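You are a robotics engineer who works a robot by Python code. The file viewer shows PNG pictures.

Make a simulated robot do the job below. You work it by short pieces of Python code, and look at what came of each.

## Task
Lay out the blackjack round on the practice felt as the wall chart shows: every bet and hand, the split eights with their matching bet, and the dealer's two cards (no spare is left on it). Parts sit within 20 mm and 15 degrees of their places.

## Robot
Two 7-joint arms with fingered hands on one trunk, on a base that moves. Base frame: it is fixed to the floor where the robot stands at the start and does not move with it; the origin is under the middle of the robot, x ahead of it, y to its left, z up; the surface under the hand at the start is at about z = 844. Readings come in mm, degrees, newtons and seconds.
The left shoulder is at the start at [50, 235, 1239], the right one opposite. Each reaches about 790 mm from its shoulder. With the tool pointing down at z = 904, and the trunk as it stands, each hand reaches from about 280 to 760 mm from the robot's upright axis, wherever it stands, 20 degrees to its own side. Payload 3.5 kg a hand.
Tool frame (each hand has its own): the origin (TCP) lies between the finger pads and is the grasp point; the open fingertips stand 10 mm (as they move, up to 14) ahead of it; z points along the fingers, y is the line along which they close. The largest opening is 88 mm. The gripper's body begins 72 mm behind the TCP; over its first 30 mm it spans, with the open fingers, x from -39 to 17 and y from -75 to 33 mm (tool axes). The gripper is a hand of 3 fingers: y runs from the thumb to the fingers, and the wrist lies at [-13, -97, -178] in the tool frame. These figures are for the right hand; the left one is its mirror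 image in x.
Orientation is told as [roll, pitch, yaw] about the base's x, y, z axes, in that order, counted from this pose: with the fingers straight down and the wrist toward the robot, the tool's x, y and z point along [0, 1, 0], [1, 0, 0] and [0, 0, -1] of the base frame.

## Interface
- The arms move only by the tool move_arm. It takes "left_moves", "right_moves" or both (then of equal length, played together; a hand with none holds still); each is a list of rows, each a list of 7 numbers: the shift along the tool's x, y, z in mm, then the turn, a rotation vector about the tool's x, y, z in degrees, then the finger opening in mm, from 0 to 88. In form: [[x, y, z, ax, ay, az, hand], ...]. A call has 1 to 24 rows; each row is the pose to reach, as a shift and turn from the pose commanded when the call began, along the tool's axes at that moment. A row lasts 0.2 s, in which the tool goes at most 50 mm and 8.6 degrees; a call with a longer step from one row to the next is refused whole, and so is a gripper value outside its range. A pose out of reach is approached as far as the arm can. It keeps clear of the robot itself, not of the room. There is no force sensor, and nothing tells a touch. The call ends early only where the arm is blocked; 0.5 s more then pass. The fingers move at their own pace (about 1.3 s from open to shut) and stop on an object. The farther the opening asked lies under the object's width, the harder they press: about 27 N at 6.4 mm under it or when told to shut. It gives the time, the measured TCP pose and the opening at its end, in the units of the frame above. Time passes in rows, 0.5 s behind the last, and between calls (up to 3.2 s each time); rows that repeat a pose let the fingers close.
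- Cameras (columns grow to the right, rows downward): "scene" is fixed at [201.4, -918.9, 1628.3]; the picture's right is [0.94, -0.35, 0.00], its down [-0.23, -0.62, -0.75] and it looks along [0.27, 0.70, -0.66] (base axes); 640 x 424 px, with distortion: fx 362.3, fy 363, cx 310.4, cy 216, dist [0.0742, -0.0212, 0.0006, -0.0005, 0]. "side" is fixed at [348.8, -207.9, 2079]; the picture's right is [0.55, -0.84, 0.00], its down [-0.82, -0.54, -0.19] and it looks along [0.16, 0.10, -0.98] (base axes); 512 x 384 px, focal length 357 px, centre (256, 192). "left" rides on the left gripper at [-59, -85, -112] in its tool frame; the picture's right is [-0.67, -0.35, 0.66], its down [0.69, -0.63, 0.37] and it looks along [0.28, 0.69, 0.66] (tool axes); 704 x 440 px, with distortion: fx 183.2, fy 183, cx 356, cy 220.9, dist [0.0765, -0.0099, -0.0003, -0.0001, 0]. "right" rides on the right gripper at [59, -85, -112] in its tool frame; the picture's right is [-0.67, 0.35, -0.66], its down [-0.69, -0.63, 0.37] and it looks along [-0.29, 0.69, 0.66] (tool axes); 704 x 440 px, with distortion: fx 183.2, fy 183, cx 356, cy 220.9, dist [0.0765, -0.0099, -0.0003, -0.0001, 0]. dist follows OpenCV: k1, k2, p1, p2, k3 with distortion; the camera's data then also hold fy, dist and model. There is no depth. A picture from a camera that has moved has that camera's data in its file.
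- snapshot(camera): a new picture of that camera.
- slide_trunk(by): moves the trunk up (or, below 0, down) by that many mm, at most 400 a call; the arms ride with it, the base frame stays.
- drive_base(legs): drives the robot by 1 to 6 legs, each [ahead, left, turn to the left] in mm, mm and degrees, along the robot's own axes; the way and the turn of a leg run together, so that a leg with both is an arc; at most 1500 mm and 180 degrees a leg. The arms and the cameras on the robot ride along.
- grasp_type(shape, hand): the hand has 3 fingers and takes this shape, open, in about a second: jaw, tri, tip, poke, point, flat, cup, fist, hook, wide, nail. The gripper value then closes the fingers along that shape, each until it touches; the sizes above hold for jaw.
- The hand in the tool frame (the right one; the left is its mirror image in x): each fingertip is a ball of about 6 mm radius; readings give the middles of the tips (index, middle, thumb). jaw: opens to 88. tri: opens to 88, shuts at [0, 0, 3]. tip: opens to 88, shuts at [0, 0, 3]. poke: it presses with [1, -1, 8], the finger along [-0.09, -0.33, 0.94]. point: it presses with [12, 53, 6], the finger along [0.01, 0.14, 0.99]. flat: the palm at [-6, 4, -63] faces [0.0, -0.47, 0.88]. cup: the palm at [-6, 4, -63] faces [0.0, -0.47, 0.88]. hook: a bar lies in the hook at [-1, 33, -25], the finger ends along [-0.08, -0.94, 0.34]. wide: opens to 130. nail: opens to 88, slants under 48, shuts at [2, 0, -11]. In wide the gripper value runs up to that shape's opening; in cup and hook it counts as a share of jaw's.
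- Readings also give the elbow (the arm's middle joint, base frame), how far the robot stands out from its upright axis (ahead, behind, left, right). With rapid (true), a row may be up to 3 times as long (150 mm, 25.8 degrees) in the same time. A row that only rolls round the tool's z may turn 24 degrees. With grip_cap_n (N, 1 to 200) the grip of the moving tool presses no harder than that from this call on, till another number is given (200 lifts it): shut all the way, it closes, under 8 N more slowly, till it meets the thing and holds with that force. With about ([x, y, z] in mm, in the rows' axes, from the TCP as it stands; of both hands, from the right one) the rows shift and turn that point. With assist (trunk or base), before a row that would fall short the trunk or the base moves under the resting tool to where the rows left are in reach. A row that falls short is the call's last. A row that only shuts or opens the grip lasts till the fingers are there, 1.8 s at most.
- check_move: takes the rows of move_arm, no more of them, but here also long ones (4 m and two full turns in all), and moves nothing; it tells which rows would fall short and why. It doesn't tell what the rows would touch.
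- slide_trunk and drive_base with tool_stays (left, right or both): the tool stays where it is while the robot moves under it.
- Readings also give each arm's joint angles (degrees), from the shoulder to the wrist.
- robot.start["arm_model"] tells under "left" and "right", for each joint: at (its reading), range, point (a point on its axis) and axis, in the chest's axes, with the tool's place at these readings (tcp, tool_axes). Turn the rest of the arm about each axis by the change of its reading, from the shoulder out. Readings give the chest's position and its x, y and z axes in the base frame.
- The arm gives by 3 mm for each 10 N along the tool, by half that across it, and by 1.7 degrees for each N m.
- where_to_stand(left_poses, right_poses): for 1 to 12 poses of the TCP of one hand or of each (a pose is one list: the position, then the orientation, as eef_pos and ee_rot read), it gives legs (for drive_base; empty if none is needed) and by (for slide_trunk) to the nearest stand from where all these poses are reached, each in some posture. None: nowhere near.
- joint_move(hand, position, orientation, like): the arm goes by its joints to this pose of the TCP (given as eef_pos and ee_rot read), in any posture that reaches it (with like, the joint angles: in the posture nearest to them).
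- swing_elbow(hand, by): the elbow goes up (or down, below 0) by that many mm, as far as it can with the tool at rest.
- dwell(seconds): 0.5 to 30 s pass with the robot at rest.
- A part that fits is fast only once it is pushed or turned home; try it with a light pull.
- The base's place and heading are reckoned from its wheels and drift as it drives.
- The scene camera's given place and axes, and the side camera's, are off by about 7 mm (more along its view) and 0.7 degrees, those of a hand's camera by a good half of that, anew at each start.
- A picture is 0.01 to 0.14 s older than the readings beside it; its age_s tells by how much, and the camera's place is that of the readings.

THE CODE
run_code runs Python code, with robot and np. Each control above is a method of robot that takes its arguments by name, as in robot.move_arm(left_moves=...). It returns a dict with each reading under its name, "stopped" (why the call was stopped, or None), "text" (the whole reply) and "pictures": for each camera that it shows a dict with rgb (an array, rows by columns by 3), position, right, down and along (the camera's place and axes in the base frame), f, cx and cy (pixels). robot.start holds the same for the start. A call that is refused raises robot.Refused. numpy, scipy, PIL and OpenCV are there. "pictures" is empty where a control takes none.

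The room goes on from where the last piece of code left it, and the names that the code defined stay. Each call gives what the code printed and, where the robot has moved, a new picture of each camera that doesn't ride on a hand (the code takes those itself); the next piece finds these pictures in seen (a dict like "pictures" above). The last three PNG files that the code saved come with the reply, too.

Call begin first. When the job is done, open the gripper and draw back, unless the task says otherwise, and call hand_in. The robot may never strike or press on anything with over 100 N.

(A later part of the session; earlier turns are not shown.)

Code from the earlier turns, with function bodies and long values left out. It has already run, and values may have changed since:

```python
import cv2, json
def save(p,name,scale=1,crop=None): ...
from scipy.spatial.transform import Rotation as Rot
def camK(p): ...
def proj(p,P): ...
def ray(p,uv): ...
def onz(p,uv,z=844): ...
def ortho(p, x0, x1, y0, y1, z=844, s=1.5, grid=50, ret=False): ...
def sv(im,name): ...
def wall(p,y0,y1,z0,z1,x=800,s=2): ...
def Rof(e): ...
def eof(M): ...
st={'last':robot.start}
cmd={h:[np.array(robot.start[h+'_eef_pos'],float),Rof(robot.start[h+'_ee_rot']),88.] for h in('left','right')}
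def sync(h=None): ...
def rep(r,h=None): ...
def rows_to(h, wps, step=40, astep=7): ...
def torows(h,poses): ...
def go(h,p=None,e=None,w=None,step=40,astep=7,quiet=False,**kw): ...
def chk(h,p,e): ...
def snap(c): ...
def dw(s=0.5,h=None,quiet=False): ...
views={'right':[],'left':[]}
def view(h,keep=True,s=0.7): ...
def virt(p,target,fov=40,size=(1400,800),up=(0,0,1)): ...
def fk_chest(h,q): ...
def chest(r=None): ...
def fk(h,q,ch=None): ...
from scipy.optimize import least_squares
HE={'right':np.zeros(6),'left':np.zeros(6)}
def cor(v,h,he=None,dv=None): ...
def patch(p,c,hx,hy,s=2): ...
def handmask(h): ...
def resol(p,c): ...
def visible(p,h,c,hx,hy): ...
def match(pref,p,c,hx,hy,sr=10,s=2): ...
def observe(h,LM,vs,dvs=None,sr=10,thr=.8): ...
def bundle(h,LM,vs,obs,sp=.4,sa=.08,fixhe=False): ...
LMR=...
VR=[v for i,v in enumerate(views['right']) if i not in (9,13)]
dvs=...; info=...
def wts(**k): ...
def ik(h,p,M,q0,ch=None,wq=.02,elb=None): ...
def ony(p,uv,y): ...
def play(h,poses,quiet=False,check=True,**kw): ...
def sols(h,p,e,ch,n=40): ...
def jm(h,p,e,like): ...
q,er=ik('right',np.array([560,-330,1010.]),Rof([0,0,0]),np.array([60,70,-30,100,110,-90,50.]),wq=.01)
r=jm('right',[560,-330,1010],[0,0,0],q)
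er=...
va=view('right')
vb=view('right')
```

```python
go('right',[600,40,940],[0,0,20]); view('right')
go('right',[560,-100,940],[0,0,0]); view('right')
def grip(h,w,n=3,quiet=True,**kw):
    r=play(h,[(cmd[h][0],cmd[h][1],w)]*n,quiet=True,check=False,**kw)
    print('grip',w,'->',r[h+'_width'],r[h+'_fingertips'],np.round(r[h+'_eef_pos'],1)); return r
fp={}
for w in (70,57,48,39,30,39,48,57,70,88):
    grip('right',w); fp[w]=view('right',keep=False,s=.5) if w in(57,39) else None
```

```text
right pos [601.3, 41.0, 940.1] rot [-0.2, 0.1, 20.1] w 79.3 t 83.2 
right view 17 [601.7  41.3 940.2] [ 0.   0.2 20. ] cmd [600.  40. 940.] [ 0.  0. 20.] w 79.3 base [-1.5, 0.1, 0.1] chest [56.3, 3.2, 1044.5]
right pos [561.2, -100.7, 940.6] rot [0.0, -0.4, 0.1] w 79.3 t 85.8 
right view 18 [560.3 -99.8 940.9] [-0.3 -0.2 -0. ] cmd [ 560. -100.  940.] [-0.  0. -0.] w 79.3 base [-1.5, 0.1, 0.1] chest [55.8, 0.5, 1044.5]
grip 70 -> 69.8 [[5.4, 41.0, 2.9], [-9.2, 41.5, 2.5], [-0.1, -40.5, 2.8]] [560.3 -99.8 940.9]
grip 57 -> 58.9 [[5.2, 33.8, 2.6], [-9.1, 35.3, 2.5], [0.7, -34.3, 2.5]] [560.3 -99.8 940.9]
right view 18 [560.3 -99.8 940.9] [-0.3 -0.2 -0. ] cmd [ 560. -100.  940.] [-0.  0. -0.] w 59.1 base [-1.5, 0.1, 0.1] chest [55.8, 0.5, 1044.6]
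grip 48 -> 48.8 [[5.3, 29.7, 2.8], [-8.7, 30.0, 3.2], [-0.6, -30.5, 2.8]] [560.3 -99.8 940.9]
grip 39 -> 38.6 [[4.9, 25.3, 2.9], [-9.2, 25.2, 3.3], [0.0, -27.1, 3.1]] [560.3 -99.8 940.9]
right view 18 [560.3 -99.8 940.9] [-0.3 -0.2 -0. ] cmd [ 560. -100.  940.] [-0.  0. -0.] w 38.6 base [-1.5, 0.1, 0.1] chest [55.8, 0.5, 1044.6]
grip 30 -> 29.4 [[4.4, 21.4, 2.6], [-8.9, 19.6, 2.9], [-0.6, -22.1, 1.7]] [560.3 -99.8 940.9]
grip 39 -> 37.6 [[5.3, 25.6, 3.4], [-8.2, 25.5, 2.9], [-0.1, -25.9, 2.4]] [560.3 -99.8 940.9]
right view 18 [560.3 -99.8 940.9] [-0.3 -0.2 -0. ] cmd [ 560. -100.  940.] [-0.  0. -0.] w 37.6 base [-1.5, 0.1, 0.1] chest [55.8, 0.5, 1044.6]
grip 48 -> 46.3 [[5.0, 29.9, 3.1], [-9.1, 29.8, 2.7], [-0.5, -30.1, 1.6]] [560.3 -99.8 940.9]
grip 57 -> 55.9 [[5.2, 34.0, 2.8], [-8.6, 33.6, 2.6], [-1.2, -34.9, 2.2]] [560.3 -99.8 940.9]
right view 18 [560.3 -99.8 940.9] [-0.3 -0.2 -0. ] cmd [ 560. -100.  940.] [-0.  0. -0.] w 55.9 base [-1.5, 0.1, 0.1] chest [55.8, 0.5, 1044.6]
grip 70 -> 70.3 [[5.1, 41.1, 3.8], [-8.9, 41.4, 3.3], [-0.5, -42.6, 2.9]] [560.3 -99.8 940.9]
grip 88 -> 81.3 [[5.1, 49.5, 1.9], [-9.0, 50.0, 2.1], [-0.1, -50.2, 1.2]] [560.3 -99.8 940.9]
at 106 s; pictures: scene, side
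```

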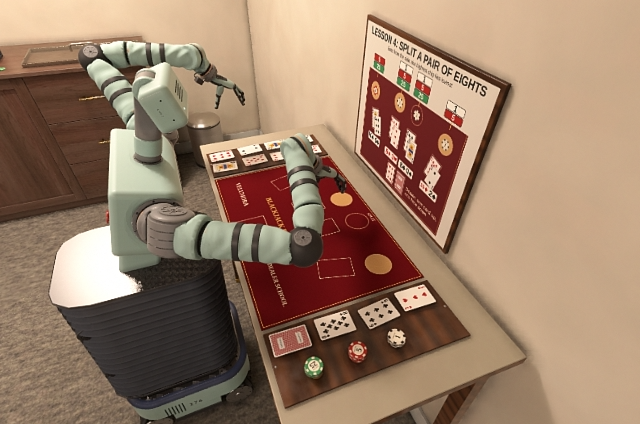

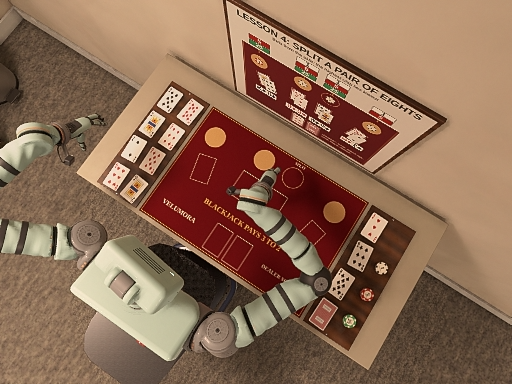

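```python
def overlay(v,h,crop=None,sc=6,extra=[]):
    p=cor(v,h); crop=crop or ((270,170,450,350) if h=='right' else (262,170,442,350))
    im=cv2.resize(v['rgb'][crop[1]:crop[3],crop[0]:crop[2]],None,fx=sc,fy=sc,interpolation=cv2.INTER_CUBIC)
    def px(P): return ((proj(p,P)-crop[:2]+.5)*sc-.5)
    for t in v['tips']:
        P=v['pos']+v['M']@t; d=P-p['position']; d/=np.linalg.norm(d); a=np.cross(d,[0,0,1]); a/=np.linalg.norm(a); b=np.cross(d,a)
        th=np.linspace(0,2*np.pi,30)[:,None]
        cv2.polylines(im,[px(P+6*(np.cos(th)*a+np.sin(th)*b)).astype(np.int32)],True,(0,255,255),1)
    for E in extra: cv2.polylines(im,[px(E).astype(np.int32)],True,(255,255,0),1)
    return im
sv(np.hstack([overlay(fp[39],'right',sc=4),overlay(fp[57],'right',sc=4)]),'a.png')
sv(ortho(cor(views['right'][17],'right'),420,720,-100,260,s=3),'b.png')
sv(ortho(cor(views['right'][18],'right'),420,720,-100,260,s=3),'c.png')
```

```text
at 106 s; pictures: a.png, b.png, c.png
```

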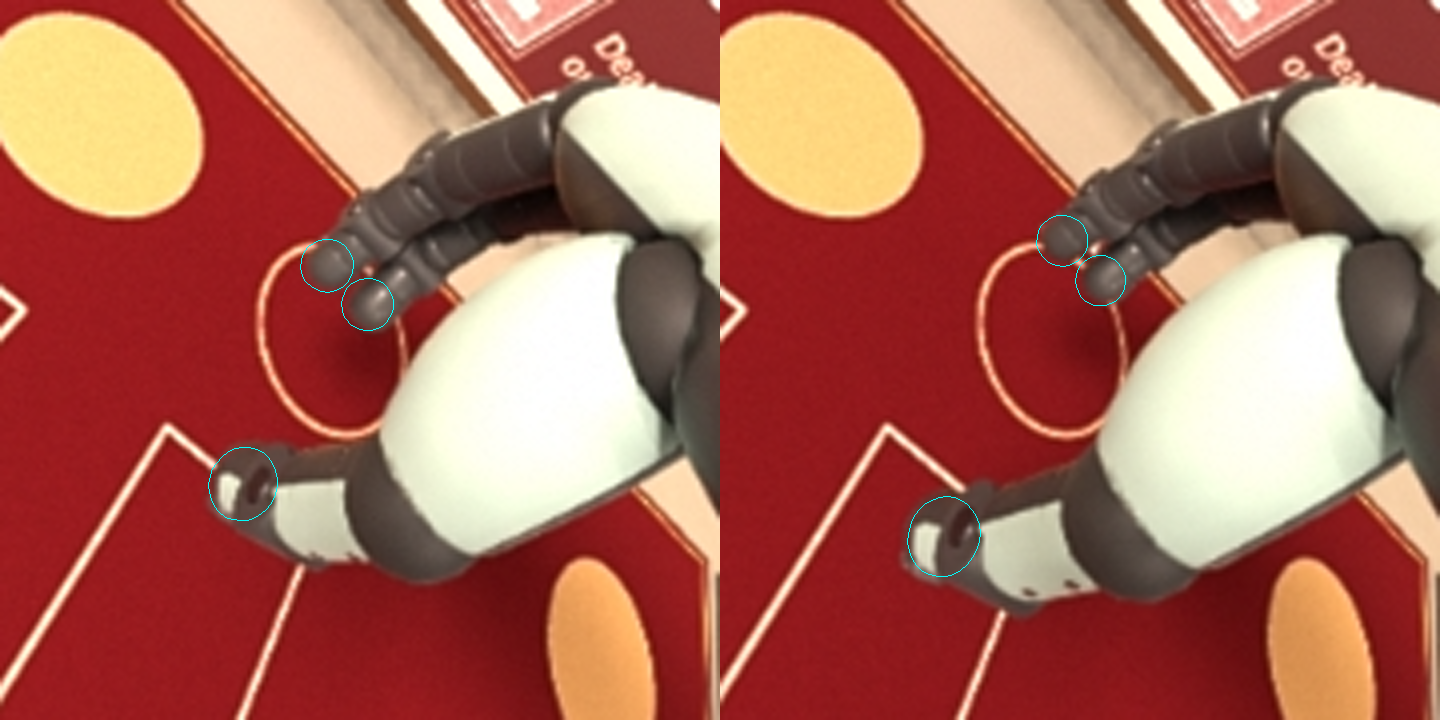

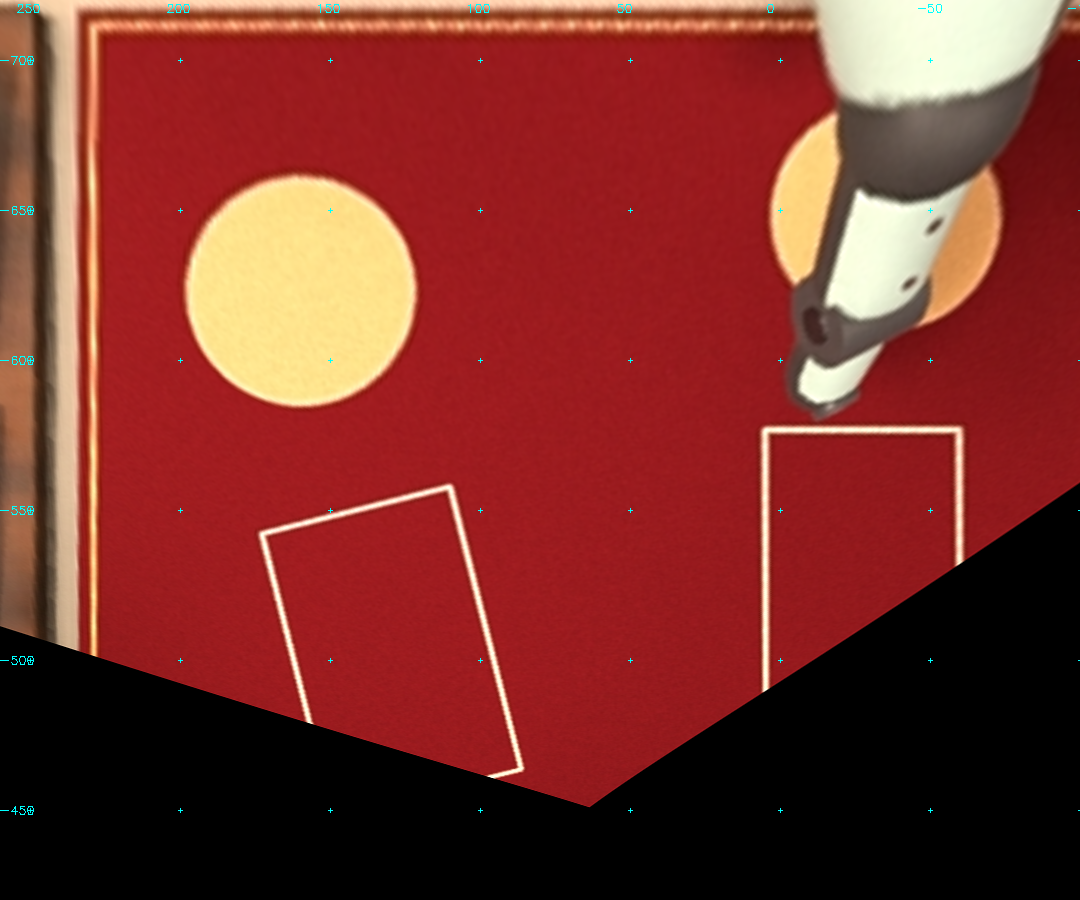

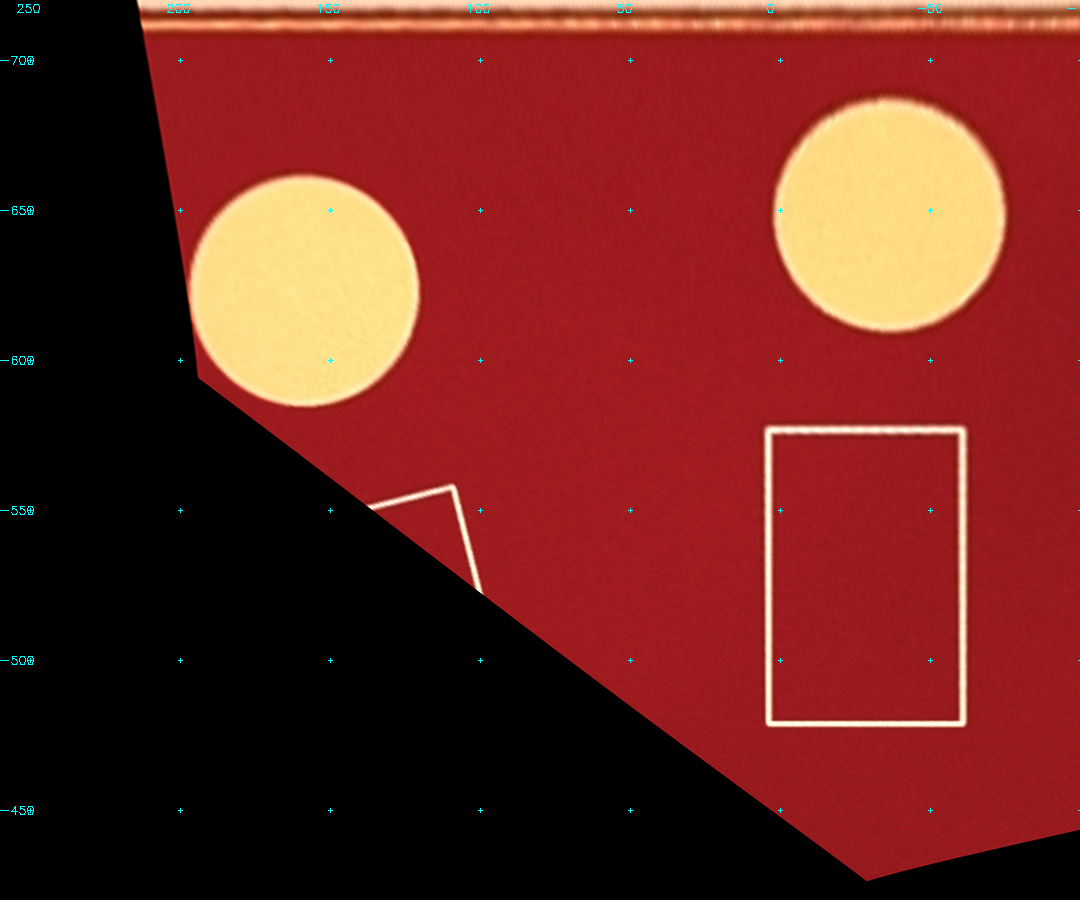

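```python
def fine(h,p,e=None,w=None,tol=.6,n=3,step=40,verbose=True):
    p=np.array(p,float)
    r=go(h,p+st.get('off'+h,0),e,w,step=step,quiet=True)
    for i in range(n):
        er=p-np.array(r[h+'_eef_pos'])
        if np.abs(er).max()<tol: break
        r=go(h,cmd[h][0]+er,quiet=True,check=False)
    st['off'+h]=np.clip(cmd[h][0]-np.array(r[h+'_eef_pos']),-4,4)
    if verbose: print(h,'at',r[h+'_eef_pos'],r[h+'_ee_rot'],'w',r[h+'_width'],'off',np.round(st['off'+h],1),'elbow',r[h+'_elbow'],'t',r['time_s'])
    return r
def circ(c,r=19.5,n=60):
    th=np.linspace(0,2*np.pi,n); return np.array(c,float)+np.c_[r*np.cos(th),r*np.sin(th),0*th]
def chiportho(v,h,c,R=40,s=6):
    p=cor(v,h); im=ortho(p,c[0]-R,c[0]+R,c[1]-R,c[1]+R,z=c[2],s=s,grid=0); im=np.ascontiguousarray(im)
    cv2.circle(im,(int(R*s),int(R*s)),int(19.5*s),(0,255,255),1); cv2.drawMarker(im,(int(R*s),int(R*s)),(0,255,255),0,12,1); return im
def fitchip(v,h,c,rng_=6,s=4):
    # outer rim by colour gradient on ortho picture; returns centre, radius
    p=cor(v,h); R=34; im=ortho(p,c[0]-R,c[0]+R,c[1]-R,c[1]+R,z=c[2],s=s,grid=0).astype(np.float32)
    g=cv2.GaussianBlur(im.min(2),(0,0),1.5); th=np.linspace(0,2*np.pi,72,endpoint=False); best=None
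    from scipy.ndimage import map_coordinates as mc
    def sc(x):
        u=(R-x[1])*s-.5; w=(R-x[0])*s-.5
        f=lambda r: mc(g,[w+r*s*np.sin(th),u+r*s*np.cos(th)],order=1)
        return -np.mean(f(x[2]-.8)-f(x[2]+.8))
    c0=min(((sc([a,b,12]),a,b) for a in np.arange(-rng_,rng_+.1,1) for b in np.arange(-rng_,rng_+.1,1)))
    from scipy.optimize import minimize
    o=minimize(sc,[c0[1],c0[2],12],method='Nelder-Mead',options=dict(xatol=.02,fatol=.02,initial_simplex=np.array([c0[1],c0[2],12])+np.r_[np.zeros((1,3)),np.eye(3)*.5]))
    return np.array([c[0]+o.x[0],c[1]+o.x[1],c[2]]),o.x[2],-o.fun
for i in (0,1,5,6,7,8):
    print(i,fitchip(VR[i],'right',[337,-560,867.8]),fitchip(VR[i],'right',[446,-563,874.6]))
go('right',[450,-400,940],[0,0,0],w=55)
fine('right',[340,-562,915],[0,0,0],w=52)
v=view('right'); print(fitchip(v,'right',[337,-560,867.8]),st['last']['right_joint angles'])
sv(np.hstack([chiportho(v,'right',[337,-560,867.8],s=9),overlay(v,'right',sc=4)]),'a.png')
```

```text
0 (array([ 339.54367603, -562.55494357,  867.8       ]), np.float64(12.663517678314122), np.float64(114.45535278320312)) (array([ 441.96393552, -566.59110119,  874.6       ]), np.float64(12.597840859258), np.float64(98.21775817871094))
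1 (array([ 340.84312297, -562.28510382,  867.8       ]), np.float64(12.619131248076066), np.float64(115.62957000732422)) (array([ 443.52360661, -566.25913827,  874.6       ]), np.float64(12.61048041308343), np.float64(118.83467864990234))
5 (array([ 340.83156875, -562.47191141,  867.8       ]), np.float64(12.68837362185623), np.float64(119.72482299804688)) (array([ 443.94777745, -566.53501189,  874.6       ]), np.float64(12.673739286699734), np.float64(139.12335205078125))
6 (array([ 340.10839743, -561.70686822,  867.8       ]), np.float64(12.648724080848524), np.float64(123.23776245117188)) (array([ 443.05894807, -556.49499427,  874.6       ]), np.float64(12.12441223025816), np.float64(13.08801555633545))
7 (array([ 338.72610615, -561.59276256,  867.8       ]), np.float64(12.671757235482168), np.float64(106.93260192871094)) (array([ 441.65143627, -565.51658161,  874.6       ]), np.float64(12.64694899493966), np.float64(124.42955017089844))
8 (array([ 340.45504547, -561.93715404,  867.8       ]), np.float64(12.834741215140957), np.float64(114.84793853759766)) (array([ 443.58855678, -565.92440908,  874.6       ]), np.float64(12.712114019768416), np.float64(87.44609832763672))
right pos [451.3, -401.0, 937.5] rot [-0.1, 0.0, -0.1] w 54.6 t 110.2 
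right at [340.4, -562.3, 915.1] [-0.1, 0.0, -0.1] w 51.8 off [0.1 0.1 2.7] elbow [-11.3, -470.6, 1187.4] t 112.7
right view 19 [ 340.5 -562.2  915.1] [-0.1  0.  -0.1] cmd [ 340.5 -562.2  917.8] [0. 0. 0.] w 51.8 base [-1.5, 0.1, 0.1] chest [54.8, -0.3, 1044.0]
(array([ 340.84664791, -561.90354431,  867.8       ]), np.float64(12.820291863145581), np.float64(112.66631317138672)) [79.8, 145.1, -90.0, 114.6, 141.7, -40.2, -17.9]
at 113 s; pictures: scene, side, a.png
```

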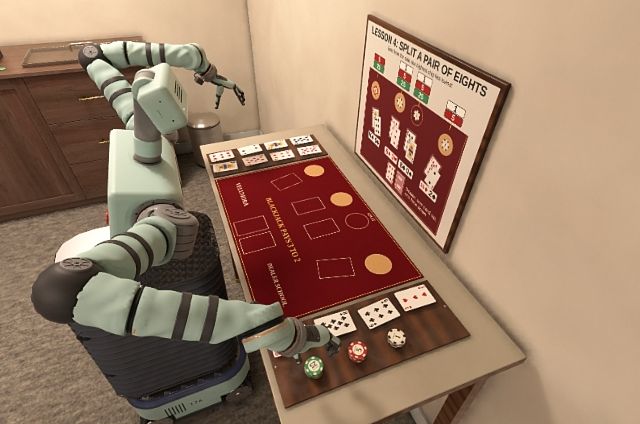

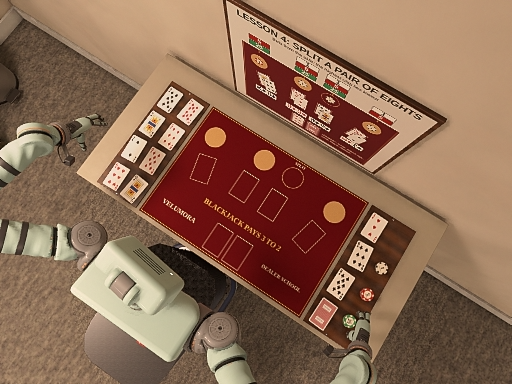

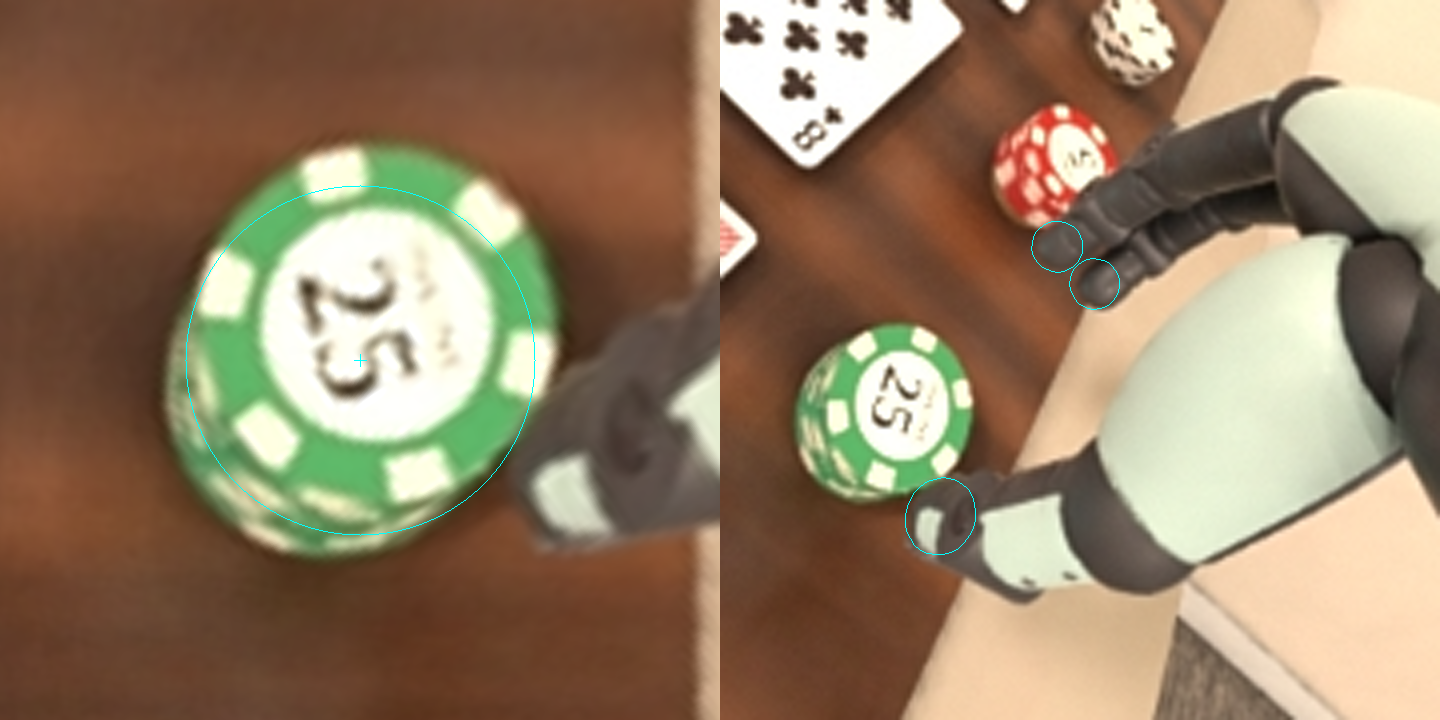

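```python
fine('right',[339.9,-560.3,885],w=50,step=15)
fine('right',[339.9,-560.3,870.3],step=8,tol=.5)
v=view('right',keep=False); print(fitchip(v,'right',[340,-562,867.8]),v['tips'])
sv(np.hstack([chiportho(v,'right',[340.3,-562,867.8],s=9),overlay(v,'right',sc=4,extra=[circ([340.3,-562,867.8],20)])]),'a.png')
```

```text
right at [341.3, -559.8, 886.9] [-0.1, 0.0, -0.1] w 50.6 off [-0.  -0.1 -0.3] elbow [-1.4, -477.3, 1183.2] t 115.8
right at [338.8, -559.1, 871.4] [-0.2, 0.0, -0.1] w 50.6 off [ 1.2  0.1 -0.1] elbow [-0.9, -483.5, 1177.3] t 118.0
right view 19 [ 338.8 -559.   871.4] [-0.1  0.  -0.1] cmd [ 340.  -559.   871.3] [0. 0. 0.] w 50.6 base [-1.5, 0.1, 0.1] chest [54.8, -0.3, 1044.0]
(array([ 340.63529576, -563.21240151,  867.8       ]), np.float64(12.819569146519708), np.float64(110.99868774414062)) [[  4.5  30.9   3.5]
 [ -8.9  31.3   2.3]
 [  0.6 -32.1   3.2]]
at 119 s; pictures: scene, side, a.png
```

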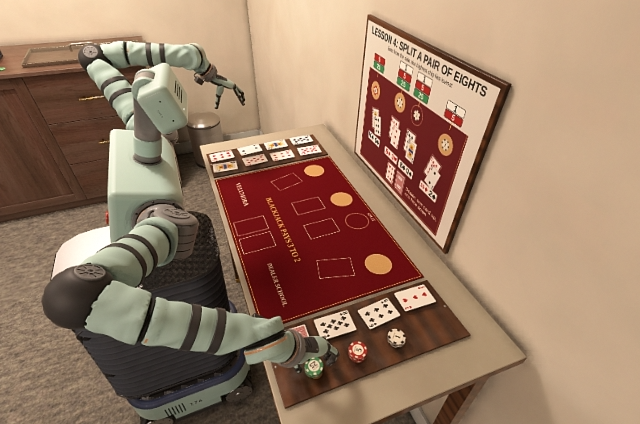

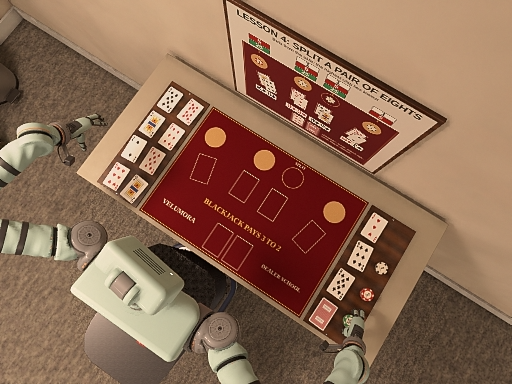

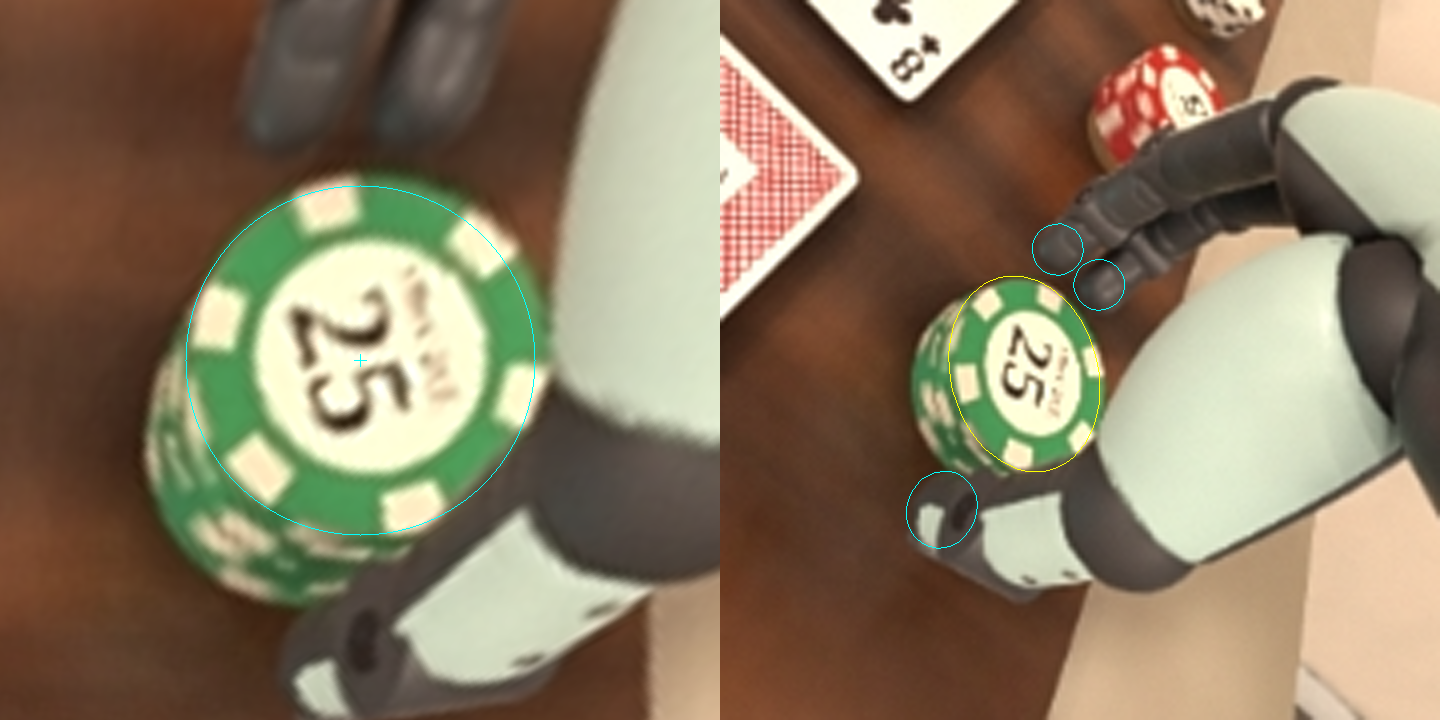

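```python
# landmark templates from calibrated views
CV=[cor(v,'right',dv=dvs[i]) for i,v in enumerate(VR)]
REF={}
def addref(n,c,hx,hy,cands,h):
    c=np.array(c,float)
    ids=[p for p in cands if visible(p,h,c,hx,hy)]
    if ids: REF[n]=(c,hx,hy,max(ids,key=lambda p:resol(p,c)))
for n,(c,hx,hy) in LMR.items():
    if n in info: addref(n,c,hx,hy,CV,'right')
def locate(v,h,skip=(),sr=6,sp=1.0,sa=.08,verbose=True,thr=.8,dv0=None):
    dv=np.zeros(6) if dv0 is None else np.array(dv0,float)
    for it in range(2):
        p=cor(v,h,dv=dv); X=[];U=[];N=[]
        for n,(c,hx,hy,ref) in REF.items():
            if n in skip or not visible(p,h,c,hx,hy) or resol(p,c)<.25: continue
            m=match(ref,p,c,hx,hy,sr if it==0 else 4)
            if m and m[1]>thr: X.append(c); U.append(proj(p,c+m[0])); N.append(n)
        if len(X)<2:
            print('locate: too few',N); v['dv']=dv; return v['pos']+dv[:3]
        X=np.array(X);U=np.array(U)
        s=least_squares(lambda d:np.r_[((proj(cor(v,h,dv=d),X)-U)/.15).ravel(),d/np.array([sp]*3+[sa]*3)],dv,loss='soft_l1'); dv=s.x
    sd=np.sqrt(np.diag(np.linalg.inv(s.jac.T@s.jac)))
    v['dv']=dv
    if verbose: print('locate',np.round(v['pos']+dv[:3],1),'dv',np.round(dv,2),'sd',np.round(sd[:3],2),'rms',round(np.sqrt(np.mean(s.fun[:-6]**2))*.15,2),N)
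    return v['pos']+dv[:3]
locate(v,'right'); locate(views['right'][19],'right')
_cor=cor
def cor(v,h,he=None,dv=None):
    return _cor(v,h,he,v.get('dv') if dv is None else dv)
print(fitchip(v,'right',[340,-562,867.8]),fitchip(views['right'][19],'right',[340,-562,867.8]))
```

```text
locate [ 339.4 -558.6  869.7] dv [ 0.57  0.39 -1.71 -0.01 -0.06 -0.08] sd [0.09 0.07 0.2 ] rms 0.14 ['back1', 'back2', '8c_a', '8c_b', '6c', 'screw', 'b3b']
locate [ 340.  -562.5  914.4] dv [-0.46 -0.25 -0.74 -0.03  0.02  0.  ] sd [0.09 0.09 0.22] rms 0.1 ['back1', 'back2', '8c_a', '8c_b', '6c', 'green', 'white', 'screw', 'b3a', 'b3b', 'b3c', 'c3']
(array([ 340.00569637, -561.88563471,  867.8       ]), np.float64(12.63786199116667), np.float64(111.536376953125)) (array([ 340.02582848, -561.89283994,  867.8       ]), np.float64(12.765270714893823), np.float64(112.8931884765625))
at 119 s; pictures: none, as the robot has not moved
```

```python
r=grip('right',0,n=4,grip_cap_n=4)
v1=view('right',keep=False); locate(v1,'right',skip=['green'])
go('right',cmd['right'][0]+[0,0,14],step=4)
v2=view('right',keep=False); locate(v2,'right',skip=['green']); print(v2['tips'])
sv(np.hstack([overlay(v1,'right',sc=4),overlay(v2,'right',sc=4)]),'a.png')
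```

```text
grip 0 -> 33.4 [[5.4, 20.3, 3.2], [-9.1, 21.6, 2.6], [0.7, -24.0, 3.0]] [ 338.8 -559.   871.4]
right view 19 [ 338.8 -559.   871.4] [-0.1  0.  -0.1] cmd [ 340.  -559.   871.3] [0. 0. 0.] w 33.4 base [-1.5, 0.1, 0.1] chest [54.8, -0.3, 1044.0]
locate [ 339.4 -558.6  869.7] dv [ 0.57  0.38 -1.7  -0.01 -0.06 -0.08] sd [0.09 0.07 0.19] rms 0.13 ['back1', 'back2', '8c_a', '8c_b', '6c', 'screw', 'b3b']
right pos [339.8, -560.7, 885.9] rot [-0.1, 0.0, -0.1] w 33.4 t 122.5 
right view 19 [ 339.8 -560.6  885.4] [-0.1  0.   0. ] cmd [ 340.  -559.   885.3] [0. 0. 0.] w 33.4 base [-1.5, 0.1, 0.1] chest [54.8, -0.3, 1044.0]
locate [ 340.2 -560.7  885.5] dv [ 0.38 -0.14  0.13  0.02 -0.01 -0.04] sd [0.09 0.08 0.19] rms 0.11 ['back1', 'back2', '8c_a', '8c_b', '6c', 'white', 'screw', 'b3b', 'b3c', 'c3']
[[  5.4  20.3   3.2]
 [ -9.1  21.6   2.6]
 [  0.7 -24.    3. ]]
at 123 s; pictures: scene, side, a.png
```

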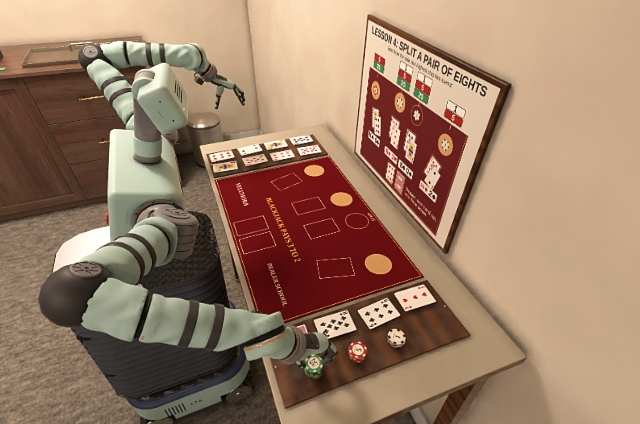

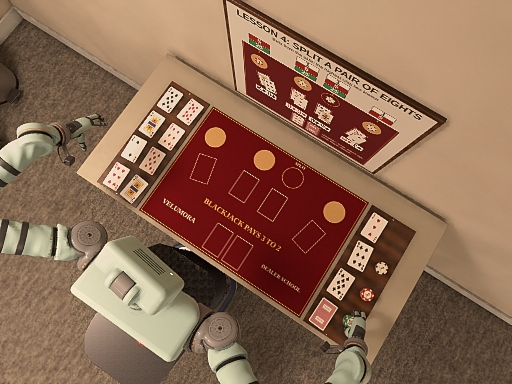

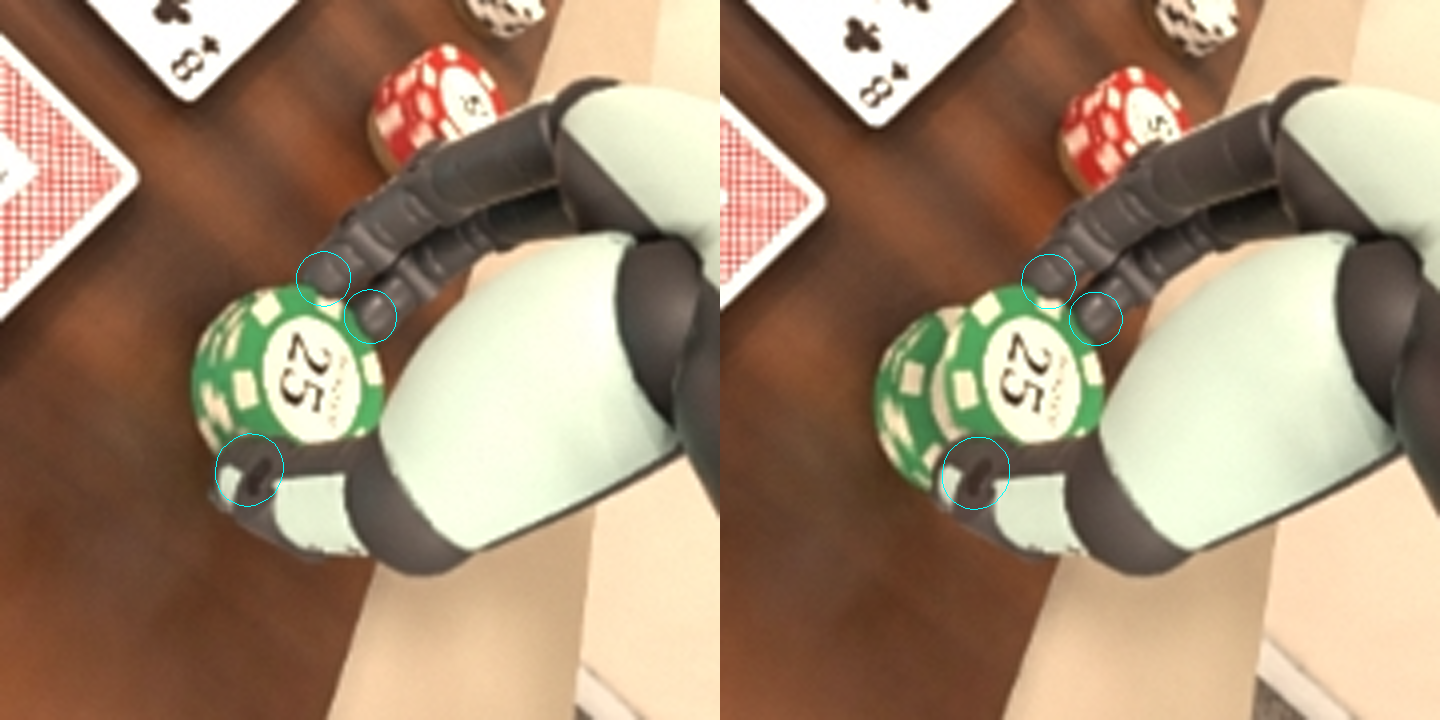

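```python
go('right',cmd['right'][0]+[0,0,35],step=10)
v3=view('right',keep=False); locate(v3,'right',skip=['green'])
def tcp(v): return v['pos']+v.get('dv',np.zeros(6))[:3]
def held(v,h,dz=-2):
    T=tcp(v); c=T+v['M']@np.array([-2 if h=='right' else 2,0,0]); c[2]=T[2]+dz
    o=fitchip(v,h,c); return o, v['M'].T@(o[0]-T)
print(held(v1,'right',-1.9),held(v3,'right',-1.9))
print(fitchip(v3,'right',[340,-562,864.5]))
sv(np.hstack([overlay(v3,'right',crop=(280,220,390,330),sc=8)]),'a.png')
```

```text
right pos [340.7, -559.8, 919.2] rot [-0.2, 0.0, -0.1] w 33.3 t 124.3 
right view 19 [ 340.9 -559.8  918.8] [-0.1  0.  -0.1] cmd [ 340.  -559.   920.3] [0. 0. 0.] w 33.2 base [-1.5, 0.1, 0.1] chest [54.8, -0.2, 1044.0]
locate [ 341.8 -560.2  919.2] dv [ 0.94 -0.35  0.4   0.   -0.05  0.05] sd [0.1  0.1  0.24] rms 0.1 ['back1', 'back2', '8c_a', '8c_b', '6c', 'white', 'screw', 'b3a', 'b3b', 'b3c', 'c3']
((array([ 338.58148834, -562.27405483,  867.80082695]), np.float64(12.730601161691231), np.float64(118.96653747558594)), array([-3.65617116, -0.780798  ,  1.90638412])) ((array([ 338.58002322, -561.81295445,  917.30356244]), np.float64(12.511726155823485), np.float64(111.521728515625)), array([-1.66097802, -3.26082667,  1.90290185]))
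(array([ 338.39667397, -561.92088014,  864.5       ]), np.float64(12.678843013589518), np.float64(110.43116760253906))
at 125 s; pictures: scene, side, a.png
```

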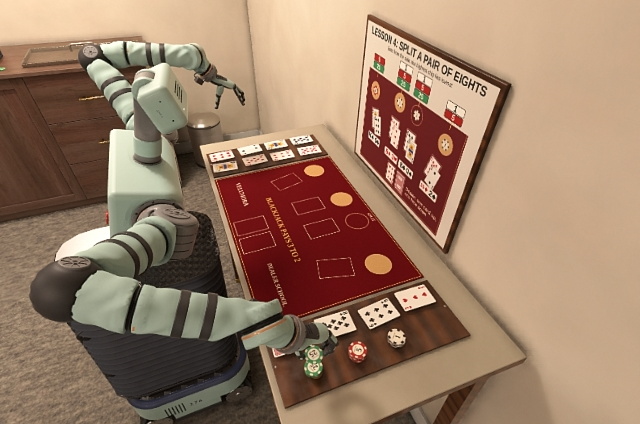

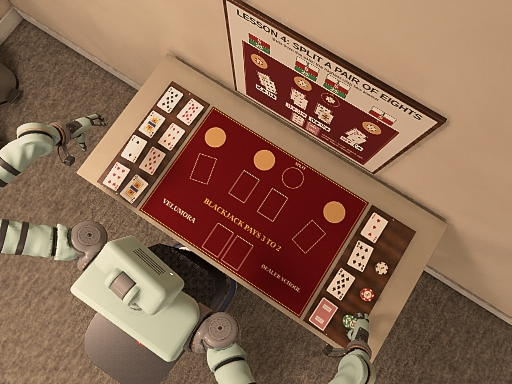

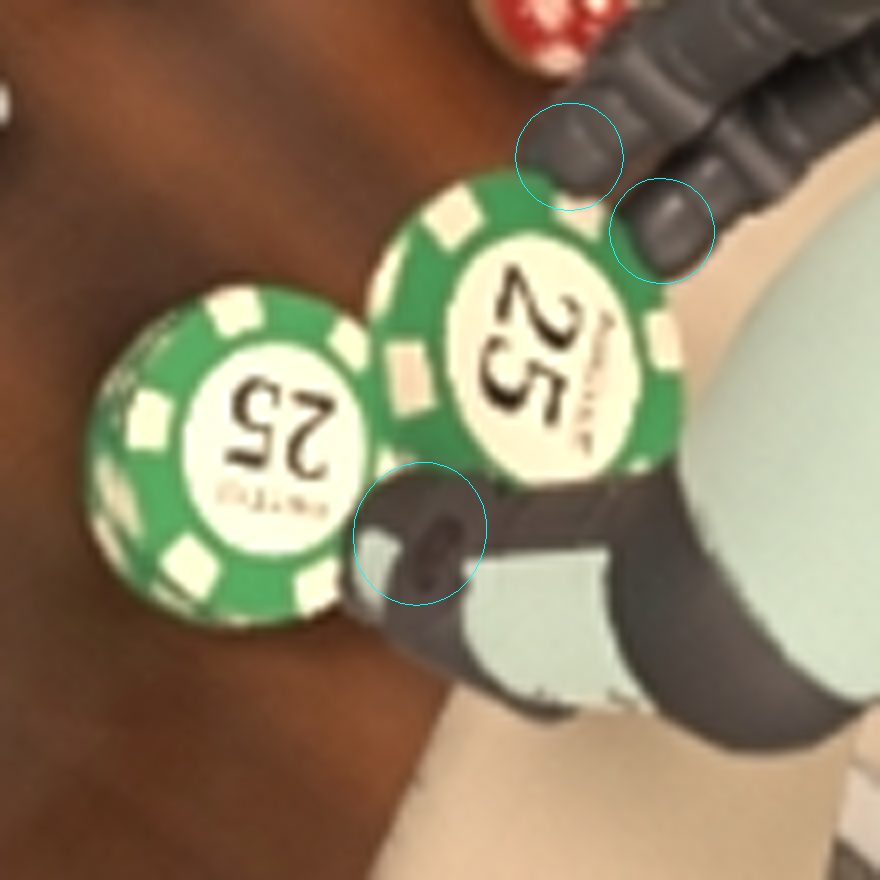

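```python
for v in (v1,v2,v3):
    print(v['M'].T@(v['position']-v['pos']), held(v,'right',-1.9))
sv(np.hstack([overlay(v,'right',crop=(310,220,380,310),sc=7) for v in (v1,v2,v3)]),'a.png')
```

```text
[  58.05302558  -85.5017971  -113.40149431] ((array([ 338.58148834, -562.27405483,  867.80082695]), np.float64(12.730601161691231), np.float64(118.96653747558594)), array([-3.65617116, -0.780798  ,  1.90638412]))
[  59.90617701  -85.3        -111.10472517] ((array([ 337.85045883, -561.42635071,  883.62797225]), np.float64(12.44734950051231), np.float64(119.10055541992188)), array([-0.68507785, -2.32704267,  1.90119858]))
[  59.55145022  -87.10441266 -112.70410849] ((array([ 338.58002322, -561.81295445,  917.30356244]), np.float64(12.511726155823485), np.float64(111.521728515625)), array([-1.66097802, -3.26082667,  1.90290185]))
at 125 s; pictures: a.png
```

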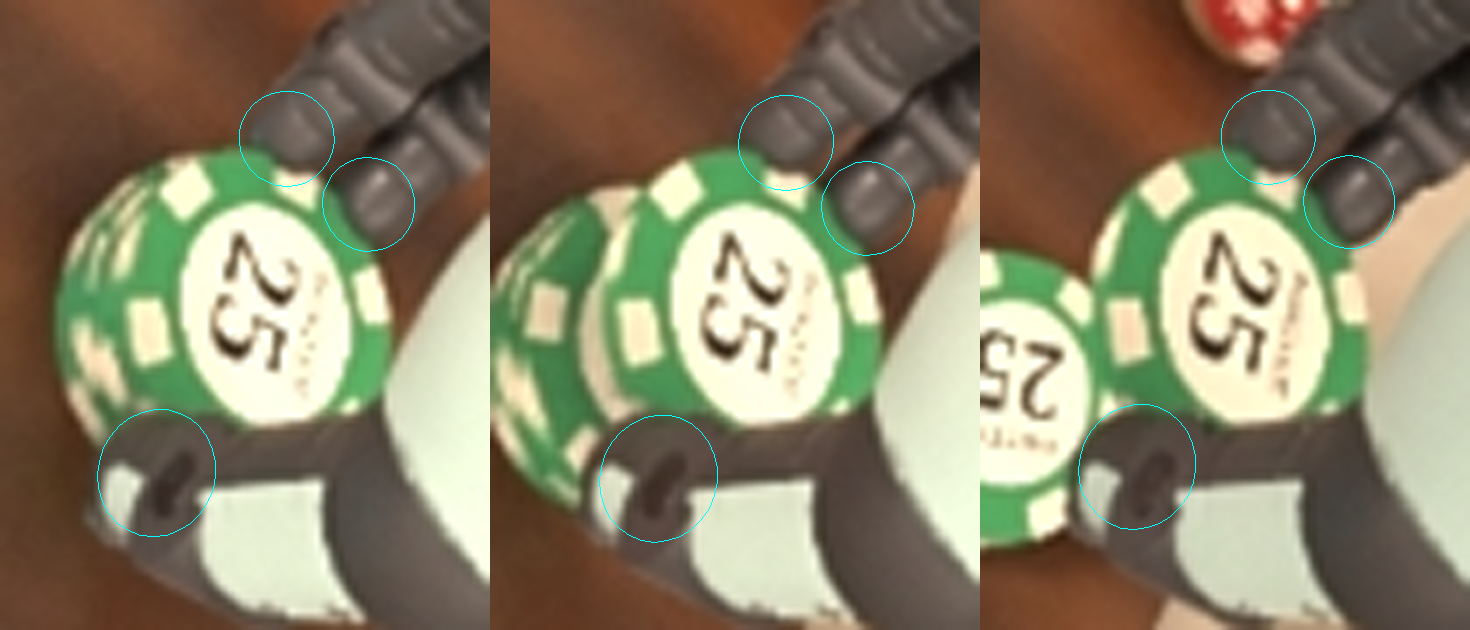

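```python
CT={};RT={}
def setfixed(h,vs):
    CT[h]=np.mean([v['M'].T@(v['position']-v['pos']) for v in vs],0)
    RT[h]=Rot.from_matrix([v['M'].T@camK(v)[2].T for v in vs]).mean().as_matrix()
    print(CT[h],np.std([v['M'].T@(v['position']-v['pos']) for v in vs],0),np.round(RT[h].T,4),np.std([Rot.from_matrix(RT[h].T@v['M'].T@camK(v)[2].T).as_rotvec(degrees=True) for v in vs],0))
setfixed('right',views['right']+[v1,v2,v3])
CT['right']=(CT['right']+np.array([59,-85,-112]))/2
def base_pose(v,h):
    if 'p0' not in v:
        M2=camK(v)[2].T@RT[h].T
        v['M0']=Rot.from_matrix([v['M'],M2]).mean().as_matrix()
        v['p0']=(v['pos']+v['position']-v['M0']@CT[h])/2
    return v['p0'],v['M0']
def pose(v,h,dv=None):
    pos,M=base_pose(v,h); dv=v.get('dv') if dv is None else dv
    if dv is not None: pos=pos+dv[:3]; M=Rot.from_rotvec(np.radians(dv[3:])).as_matrix()@M
    return pos,M
def cor(v,h,he=None,dv=None):
    he=HE[h] if he is None else he
    pos,M=pose(v,h,dv)
    Rw=M@Rot.from_rotvec(np.radians(he[3:])).as_matrix()@RT[h]
    q=dict(v); q['position']=pos+M@(CT[h]+he[:3]); q['right'],q['down'],q['along']=Rw.T
    return q
for v in views['right']+[v1,v2,v3]: v.pop('dv',None)
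VR=[v for i,v in enumerate(views['right']) if i not in (9,13,14)]
LMR.update({'c1':([623.5,159.3,844],45,45),'b1a':([558,109.7,844],12,12),'b1b':([542,172.7,844],12,12),'bxa':([577,4,844],12,12),'bxb':([577,-60,844],12,12),'bxc':([479,-60,844],12,12),'bxd':([479,4,844],12,12)})
dvs=None
for it in range(2):
    obs=observe('right',LMR,VR,dvs,sr=6 if it==0 else 4)
    dvs,info=bundle('right',LMR,VR,obs,sp=.4,sa=.06)
for n in info: print(n,np.round(LMR[n][0],1),np.round(info[n][0],1),info[n][1])
```

```text
[  58.78786186  -84.72541729 -112.77210517] [0.76140597 1.03604295 0.83544051] [[-0.6698  0.3486 -0.6556]
 [-0.6855 -0.6297  0.3655]
 [-0.2855  0.6942  0.6607]] [0.06350283 0.071305   0.06916493]
he [ 1.25  4.85 -0.53  0.14 -0.3  -0.13] sd [0.36 0.39 1.05 0.07 0.05 0.04] rms px 0.07221760954908396 163
he [ 1.25  4.84 -0.48  0.14 -0.3  -0.13] sd [0.36 0.39 1.04 0.07 0.05 0.04] rms px 0.07302395533408412 163
3h [ 650.9 -480.3  855.7] [1.8 0.5 1.7] 3
3to2 [ 413.8 -221.6  843.4] [0.4 0.5 1.2] 5
6c [ 543.6 -486.7  854.9] [0.6 0.4 1.2] 7
8c_a [ 453.  -474.2  855. ] [0.3 0.3 1.1] 10
8c_b [ 406.9 -484.3  855. ] [0.3 0.3 1.1] 9
b1a [558.  110.4 842.8] [0.6 0.7 1.4] 3
b1b [542.2 172.6 843. ] [0.6 1.  1.7] 2
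b2a [ 582.  -113.3  843.2] [0.5 0.5 1.1] 5
b2b [ 581.5 -180.8  843.3] [0.7 0.6 1.2] 4
b2c [ 479.7 -180.4  843.3] [0.4 0.4 1.1] 7
b2d [ 479.7 -113.8  843.1] [0.4 0.5 1.1] 4
b3a [ 557.9 -289.2  843.6] [0.4 0.4 1.1] 7
b3b [ 541.5 -354.3  843.6] [0.4 0.4 1.1] 10
b3c [ 446.3 -330.7  843.6] [0.3 0.4 1.1] 10
b3d [ 462.8 -266.3  843.5] [0.4 0.4 1.1] 6
back1 [ 336.6 -478.6  854.5] [0.3 0.3 1. ] 7
back2 [ 291.8 -475.1  854.6] [0.3 0.3 1.2] 4
bxa [577.    4.3 843. ] [0.8 0.6 1.6] 2
bxb [577.  -59.7 843.1] [0.5 0.5 1.1] 4
bxc [479.  -59.9 843.2] [0.4 0.5 1.3] 2
bxd [478.9   4.2 843.2] [0.4 0.6 1.4] 2
c2 [652.7 -33.9 843.3] [1.  0.5 1.7] 3
c3 [ 624.7 -342.1  843.4] [0.9 0.6 1.2] 5
cs [ 652.8 -155.7  843.1] [10.1  6.1  8.3] 2
dealer [ 334.  -259.7  843.6] [0.4 0.4 1.1] 4
fc [ 262.6 -415.6  843.2] [0.6 0.8 1.7] 2
green [ 334.2 -557.3  867.6] [0.3 0.3 1.1] 7
pays [ 413.2 -147.2  843.3] [0.5 0.7 1.3] 3
red [ 446.3 -562.8  874.5] [0.4 0.3 1.1] 9
school [ 333.6 -342.7  843.8] [0.4 1.  1.5] 3
screw [ 265.7 -522.8  845.4] [0.3 0.3 1.2] 4
white [ 546.3 -563.6  867.8] [0.5 0.4 1.1] 8
at 125 s; pictures: none, as the robot has not moved
```

```python
for i,v in enumerate(VR): v['dv']=dvs[i]
CV=[cor(v,'right') for v in VR]; REF={}
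for n,(c,hx,hy) in LMR.items():
    if n in info and info[n][0].max()<2: addref(n,c,hx,hy,CV,'right')
addref('c1',[623.5,159.3,843.3],45,45,CV,'right'); addref('cs',[648.5,-156,843.3],45,45,CV,'right')
gone={'green'}
def locate(v,h,skip=(),sr=6,sp=.6,sa=.06,verbose=True,thr=.8,dv0=None):
    d0=np.zeros(6) if dv0 is None else np.array(dv0,float); dv=d0.copy()
    for it in range(2):
        p=cor(v,h,dv=dv); X=[];U=[];N=[]
        for n,(c,hx,hy,ref) in REF.items():
            if n in skip or n in gone or not visible(p,h,c,hx,hy) or resol(p,c)<.25: continue
            m=match(ref,p,c,hx,hy,sr if it==0 else 4)
            if m and m[1]>thr: X.append(c); U.append(proj(p,c+m[0])); N.append(n)
        if len(X)<1:
            print('locate: none'); v['dv']=dv; return pose(v,h)[0]
        X=np.array(X);U=np.array(U)
        s=least_squares(lambda d:np.r_[((proj(cor(v,h,dv=d),X)-U)/.15).ravel(),(d-d0)/np.r_[np.ones(3)*sp,np.ones(3)*sa]],dv,loss='soft_l1'); dv=s.x
    sd=np.sqrt(np.diag(np.linalg.inv(s.jac.T@s.jac)))
    v['dv']=dv
    if verbose: print('locate',np.round(pose(v,h)[0],1),'dv',np.round(dv,2),'sd',np.round(sd[:3],2),'rms',round(np.sqrt(np.mean(s.fun[:-6]**2))*.15,2),len(N))
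    return pose(v,h)[0]
def held(v,h,dz=-2):
    T,M=pose(v,h); c=T+M@np.array([-2 if h=='right' else 2,0,0]); c[2]=T[2]+dz
    o=fitchip(v,h,c); return np.round(M.T@(o[0]-T),2),round(o[1],2),round(o[2])
def overlay(v,h,crop=None,sc=4,extra=[]):
    p=cor(v,h); T,M=pose(v,h); crop=crop or ((270,170,450,350) if h=='right' else (262,170,442,350))
    im=cv2.resize(v['rgb'][crop[1]:crop[3],crop[0]:crop[2]],None,fx=sc,fy=sc,interpolation=cv2.INTER_CUBIC)
    def px(P): return ((proj(p,P)-crop[:2]+.5)*sc-.5)
    for t in v['tips']:
        P=T+M@t; d=P-p['position']; d/=np.linalg.norm(d); a=np.cross(d,[0,0,1]); a/=np.linalg.norm(a); b=np.cross(d,a)
        th=np.linspace(0,2*np.pi,30)[:,None]
        cv2.polylines(im,[px(P+6*(np.cos(th)*a+np.sin(th)*b)).astype(np.int32)],True,(0,255,255),1)
    for E in extra: cv2.polylines(im,[px(E).astype(np.int32)],True,(255,255,0),1)
    return im
for v in (v1,v2,v3): locate(v,'right')
dz=867.65-pose(v1,'right')[0][2]; print(dz)
for v in (v1,v2,v3): print(held(v,'right',dz))
print(fitchip(v3,'right',[340,-562,864.35]))
```

```text
locate [ 339.  -559.3  870.9] dv [ 0.48  0.08 -1.02 -0.01 -0.02 -0.02] sd [0.08 0.06 0.18] rms 0.11 7
locate [ 339.9 -559.7  884.4] dv [ 0.29  0.39 -0.38 -0.01 -0.01 -0.03] sd [0.07 0.07 0.17] rms 0.1 10
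locate [ 339.7 -559.4  919.4] dv [-0.08  0.03  0.49 -0.   -0.04  0.06] sd [0.09 0.09 0.21] rms 0.09 11
-3.257237325418714
(array([-2.9 , -0.46,  3.26]), np.float64(12.69), 119)
(array([-2.93, -0.47,  3.26]), np.float64(12.67), 118)
(array([-2.76, -0.56,  3.26]), np.float64(12.57), 111)
(array([ 338.34279012, -561.86706065,  864.35      ]), np.float64(12.65242195347356), np.float64(110.48865509033203))
at 125 s; pictures: none, as the robot has not moved
```

```python
def path(h,wps,step=35,astep=6,quiet=False,**kw):
    w=cmd[h][2]
    return play(h,rows_to(h,[(np.array(p,float),Rof(e),w) for p,e in wps],step,astep),quiet,**kw)
CIRC={1:np.array([623.5,159.3]),2:np.array([648.5,-35.8]),'s':np.array([648.5,-155.8]),3:np.array([623.5,-341.3])}
path('right',[([400,-520,935],[0,0,0]),([540,-300,935],[0,0,10])]); print(st['last']['right_elbow'],st['last']['right_joint angles'])
M=Rof([0,0,35]); T=np.r_[CIRC[1],0]-M@[-2.8,-.5,0]; T[2]=880
path('right',[([600,60,925],[0,0,30]),(T,[0,0,35])]); print(st['last']['right_elbow'],st['last']['right_joint angles'])
v=view('right',keep=False); print(locate(v,'right'),T,held(v,'right',-3.26))
save(v,'a.png',2)
```

```text
right pos [540.4, -301.3, 932.5] rot [-0.2, 0.1, 10.0] w 33.2 t 128.3 
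[228.3, -515.3, 1072.2] [65.7, 90.9, -35.5, 117.8, 100.1, -80.0, 61.9]
right pos [622.7, 161.4, 879.8] rot [-0.3, 0.2, 34.8] w 0.0 t 132.5 
[407.5, -153.1, 1021.9] [101.2, 9.9, -57.5, 58.1, 78.2, -81.1, 56.4]
right view 19 [622.7 161.5 879.8] [-0.3  0.2 34.8] cmd [622.3 161.9 880. ] [ 0.  0. 35.] w 0.0 base [-1.5, 0.1, 0.1] chest [56.6, 1.9, 1043.1]
locate [622.9 162.6 879.7] dv [ 0.12  1.6  -0.39  0.   -0.01  0.04] sd [0.08 0.12 0.32] rms 0.07 2
[622.90517399 162.58130994 879.70852582] [622.303562   161.88041394 880.        ] (array([-6.55, -3.63,  3.3 ]), np.float64(12.02), 24)
at 133 s; pictures: scene, side, a.png
```

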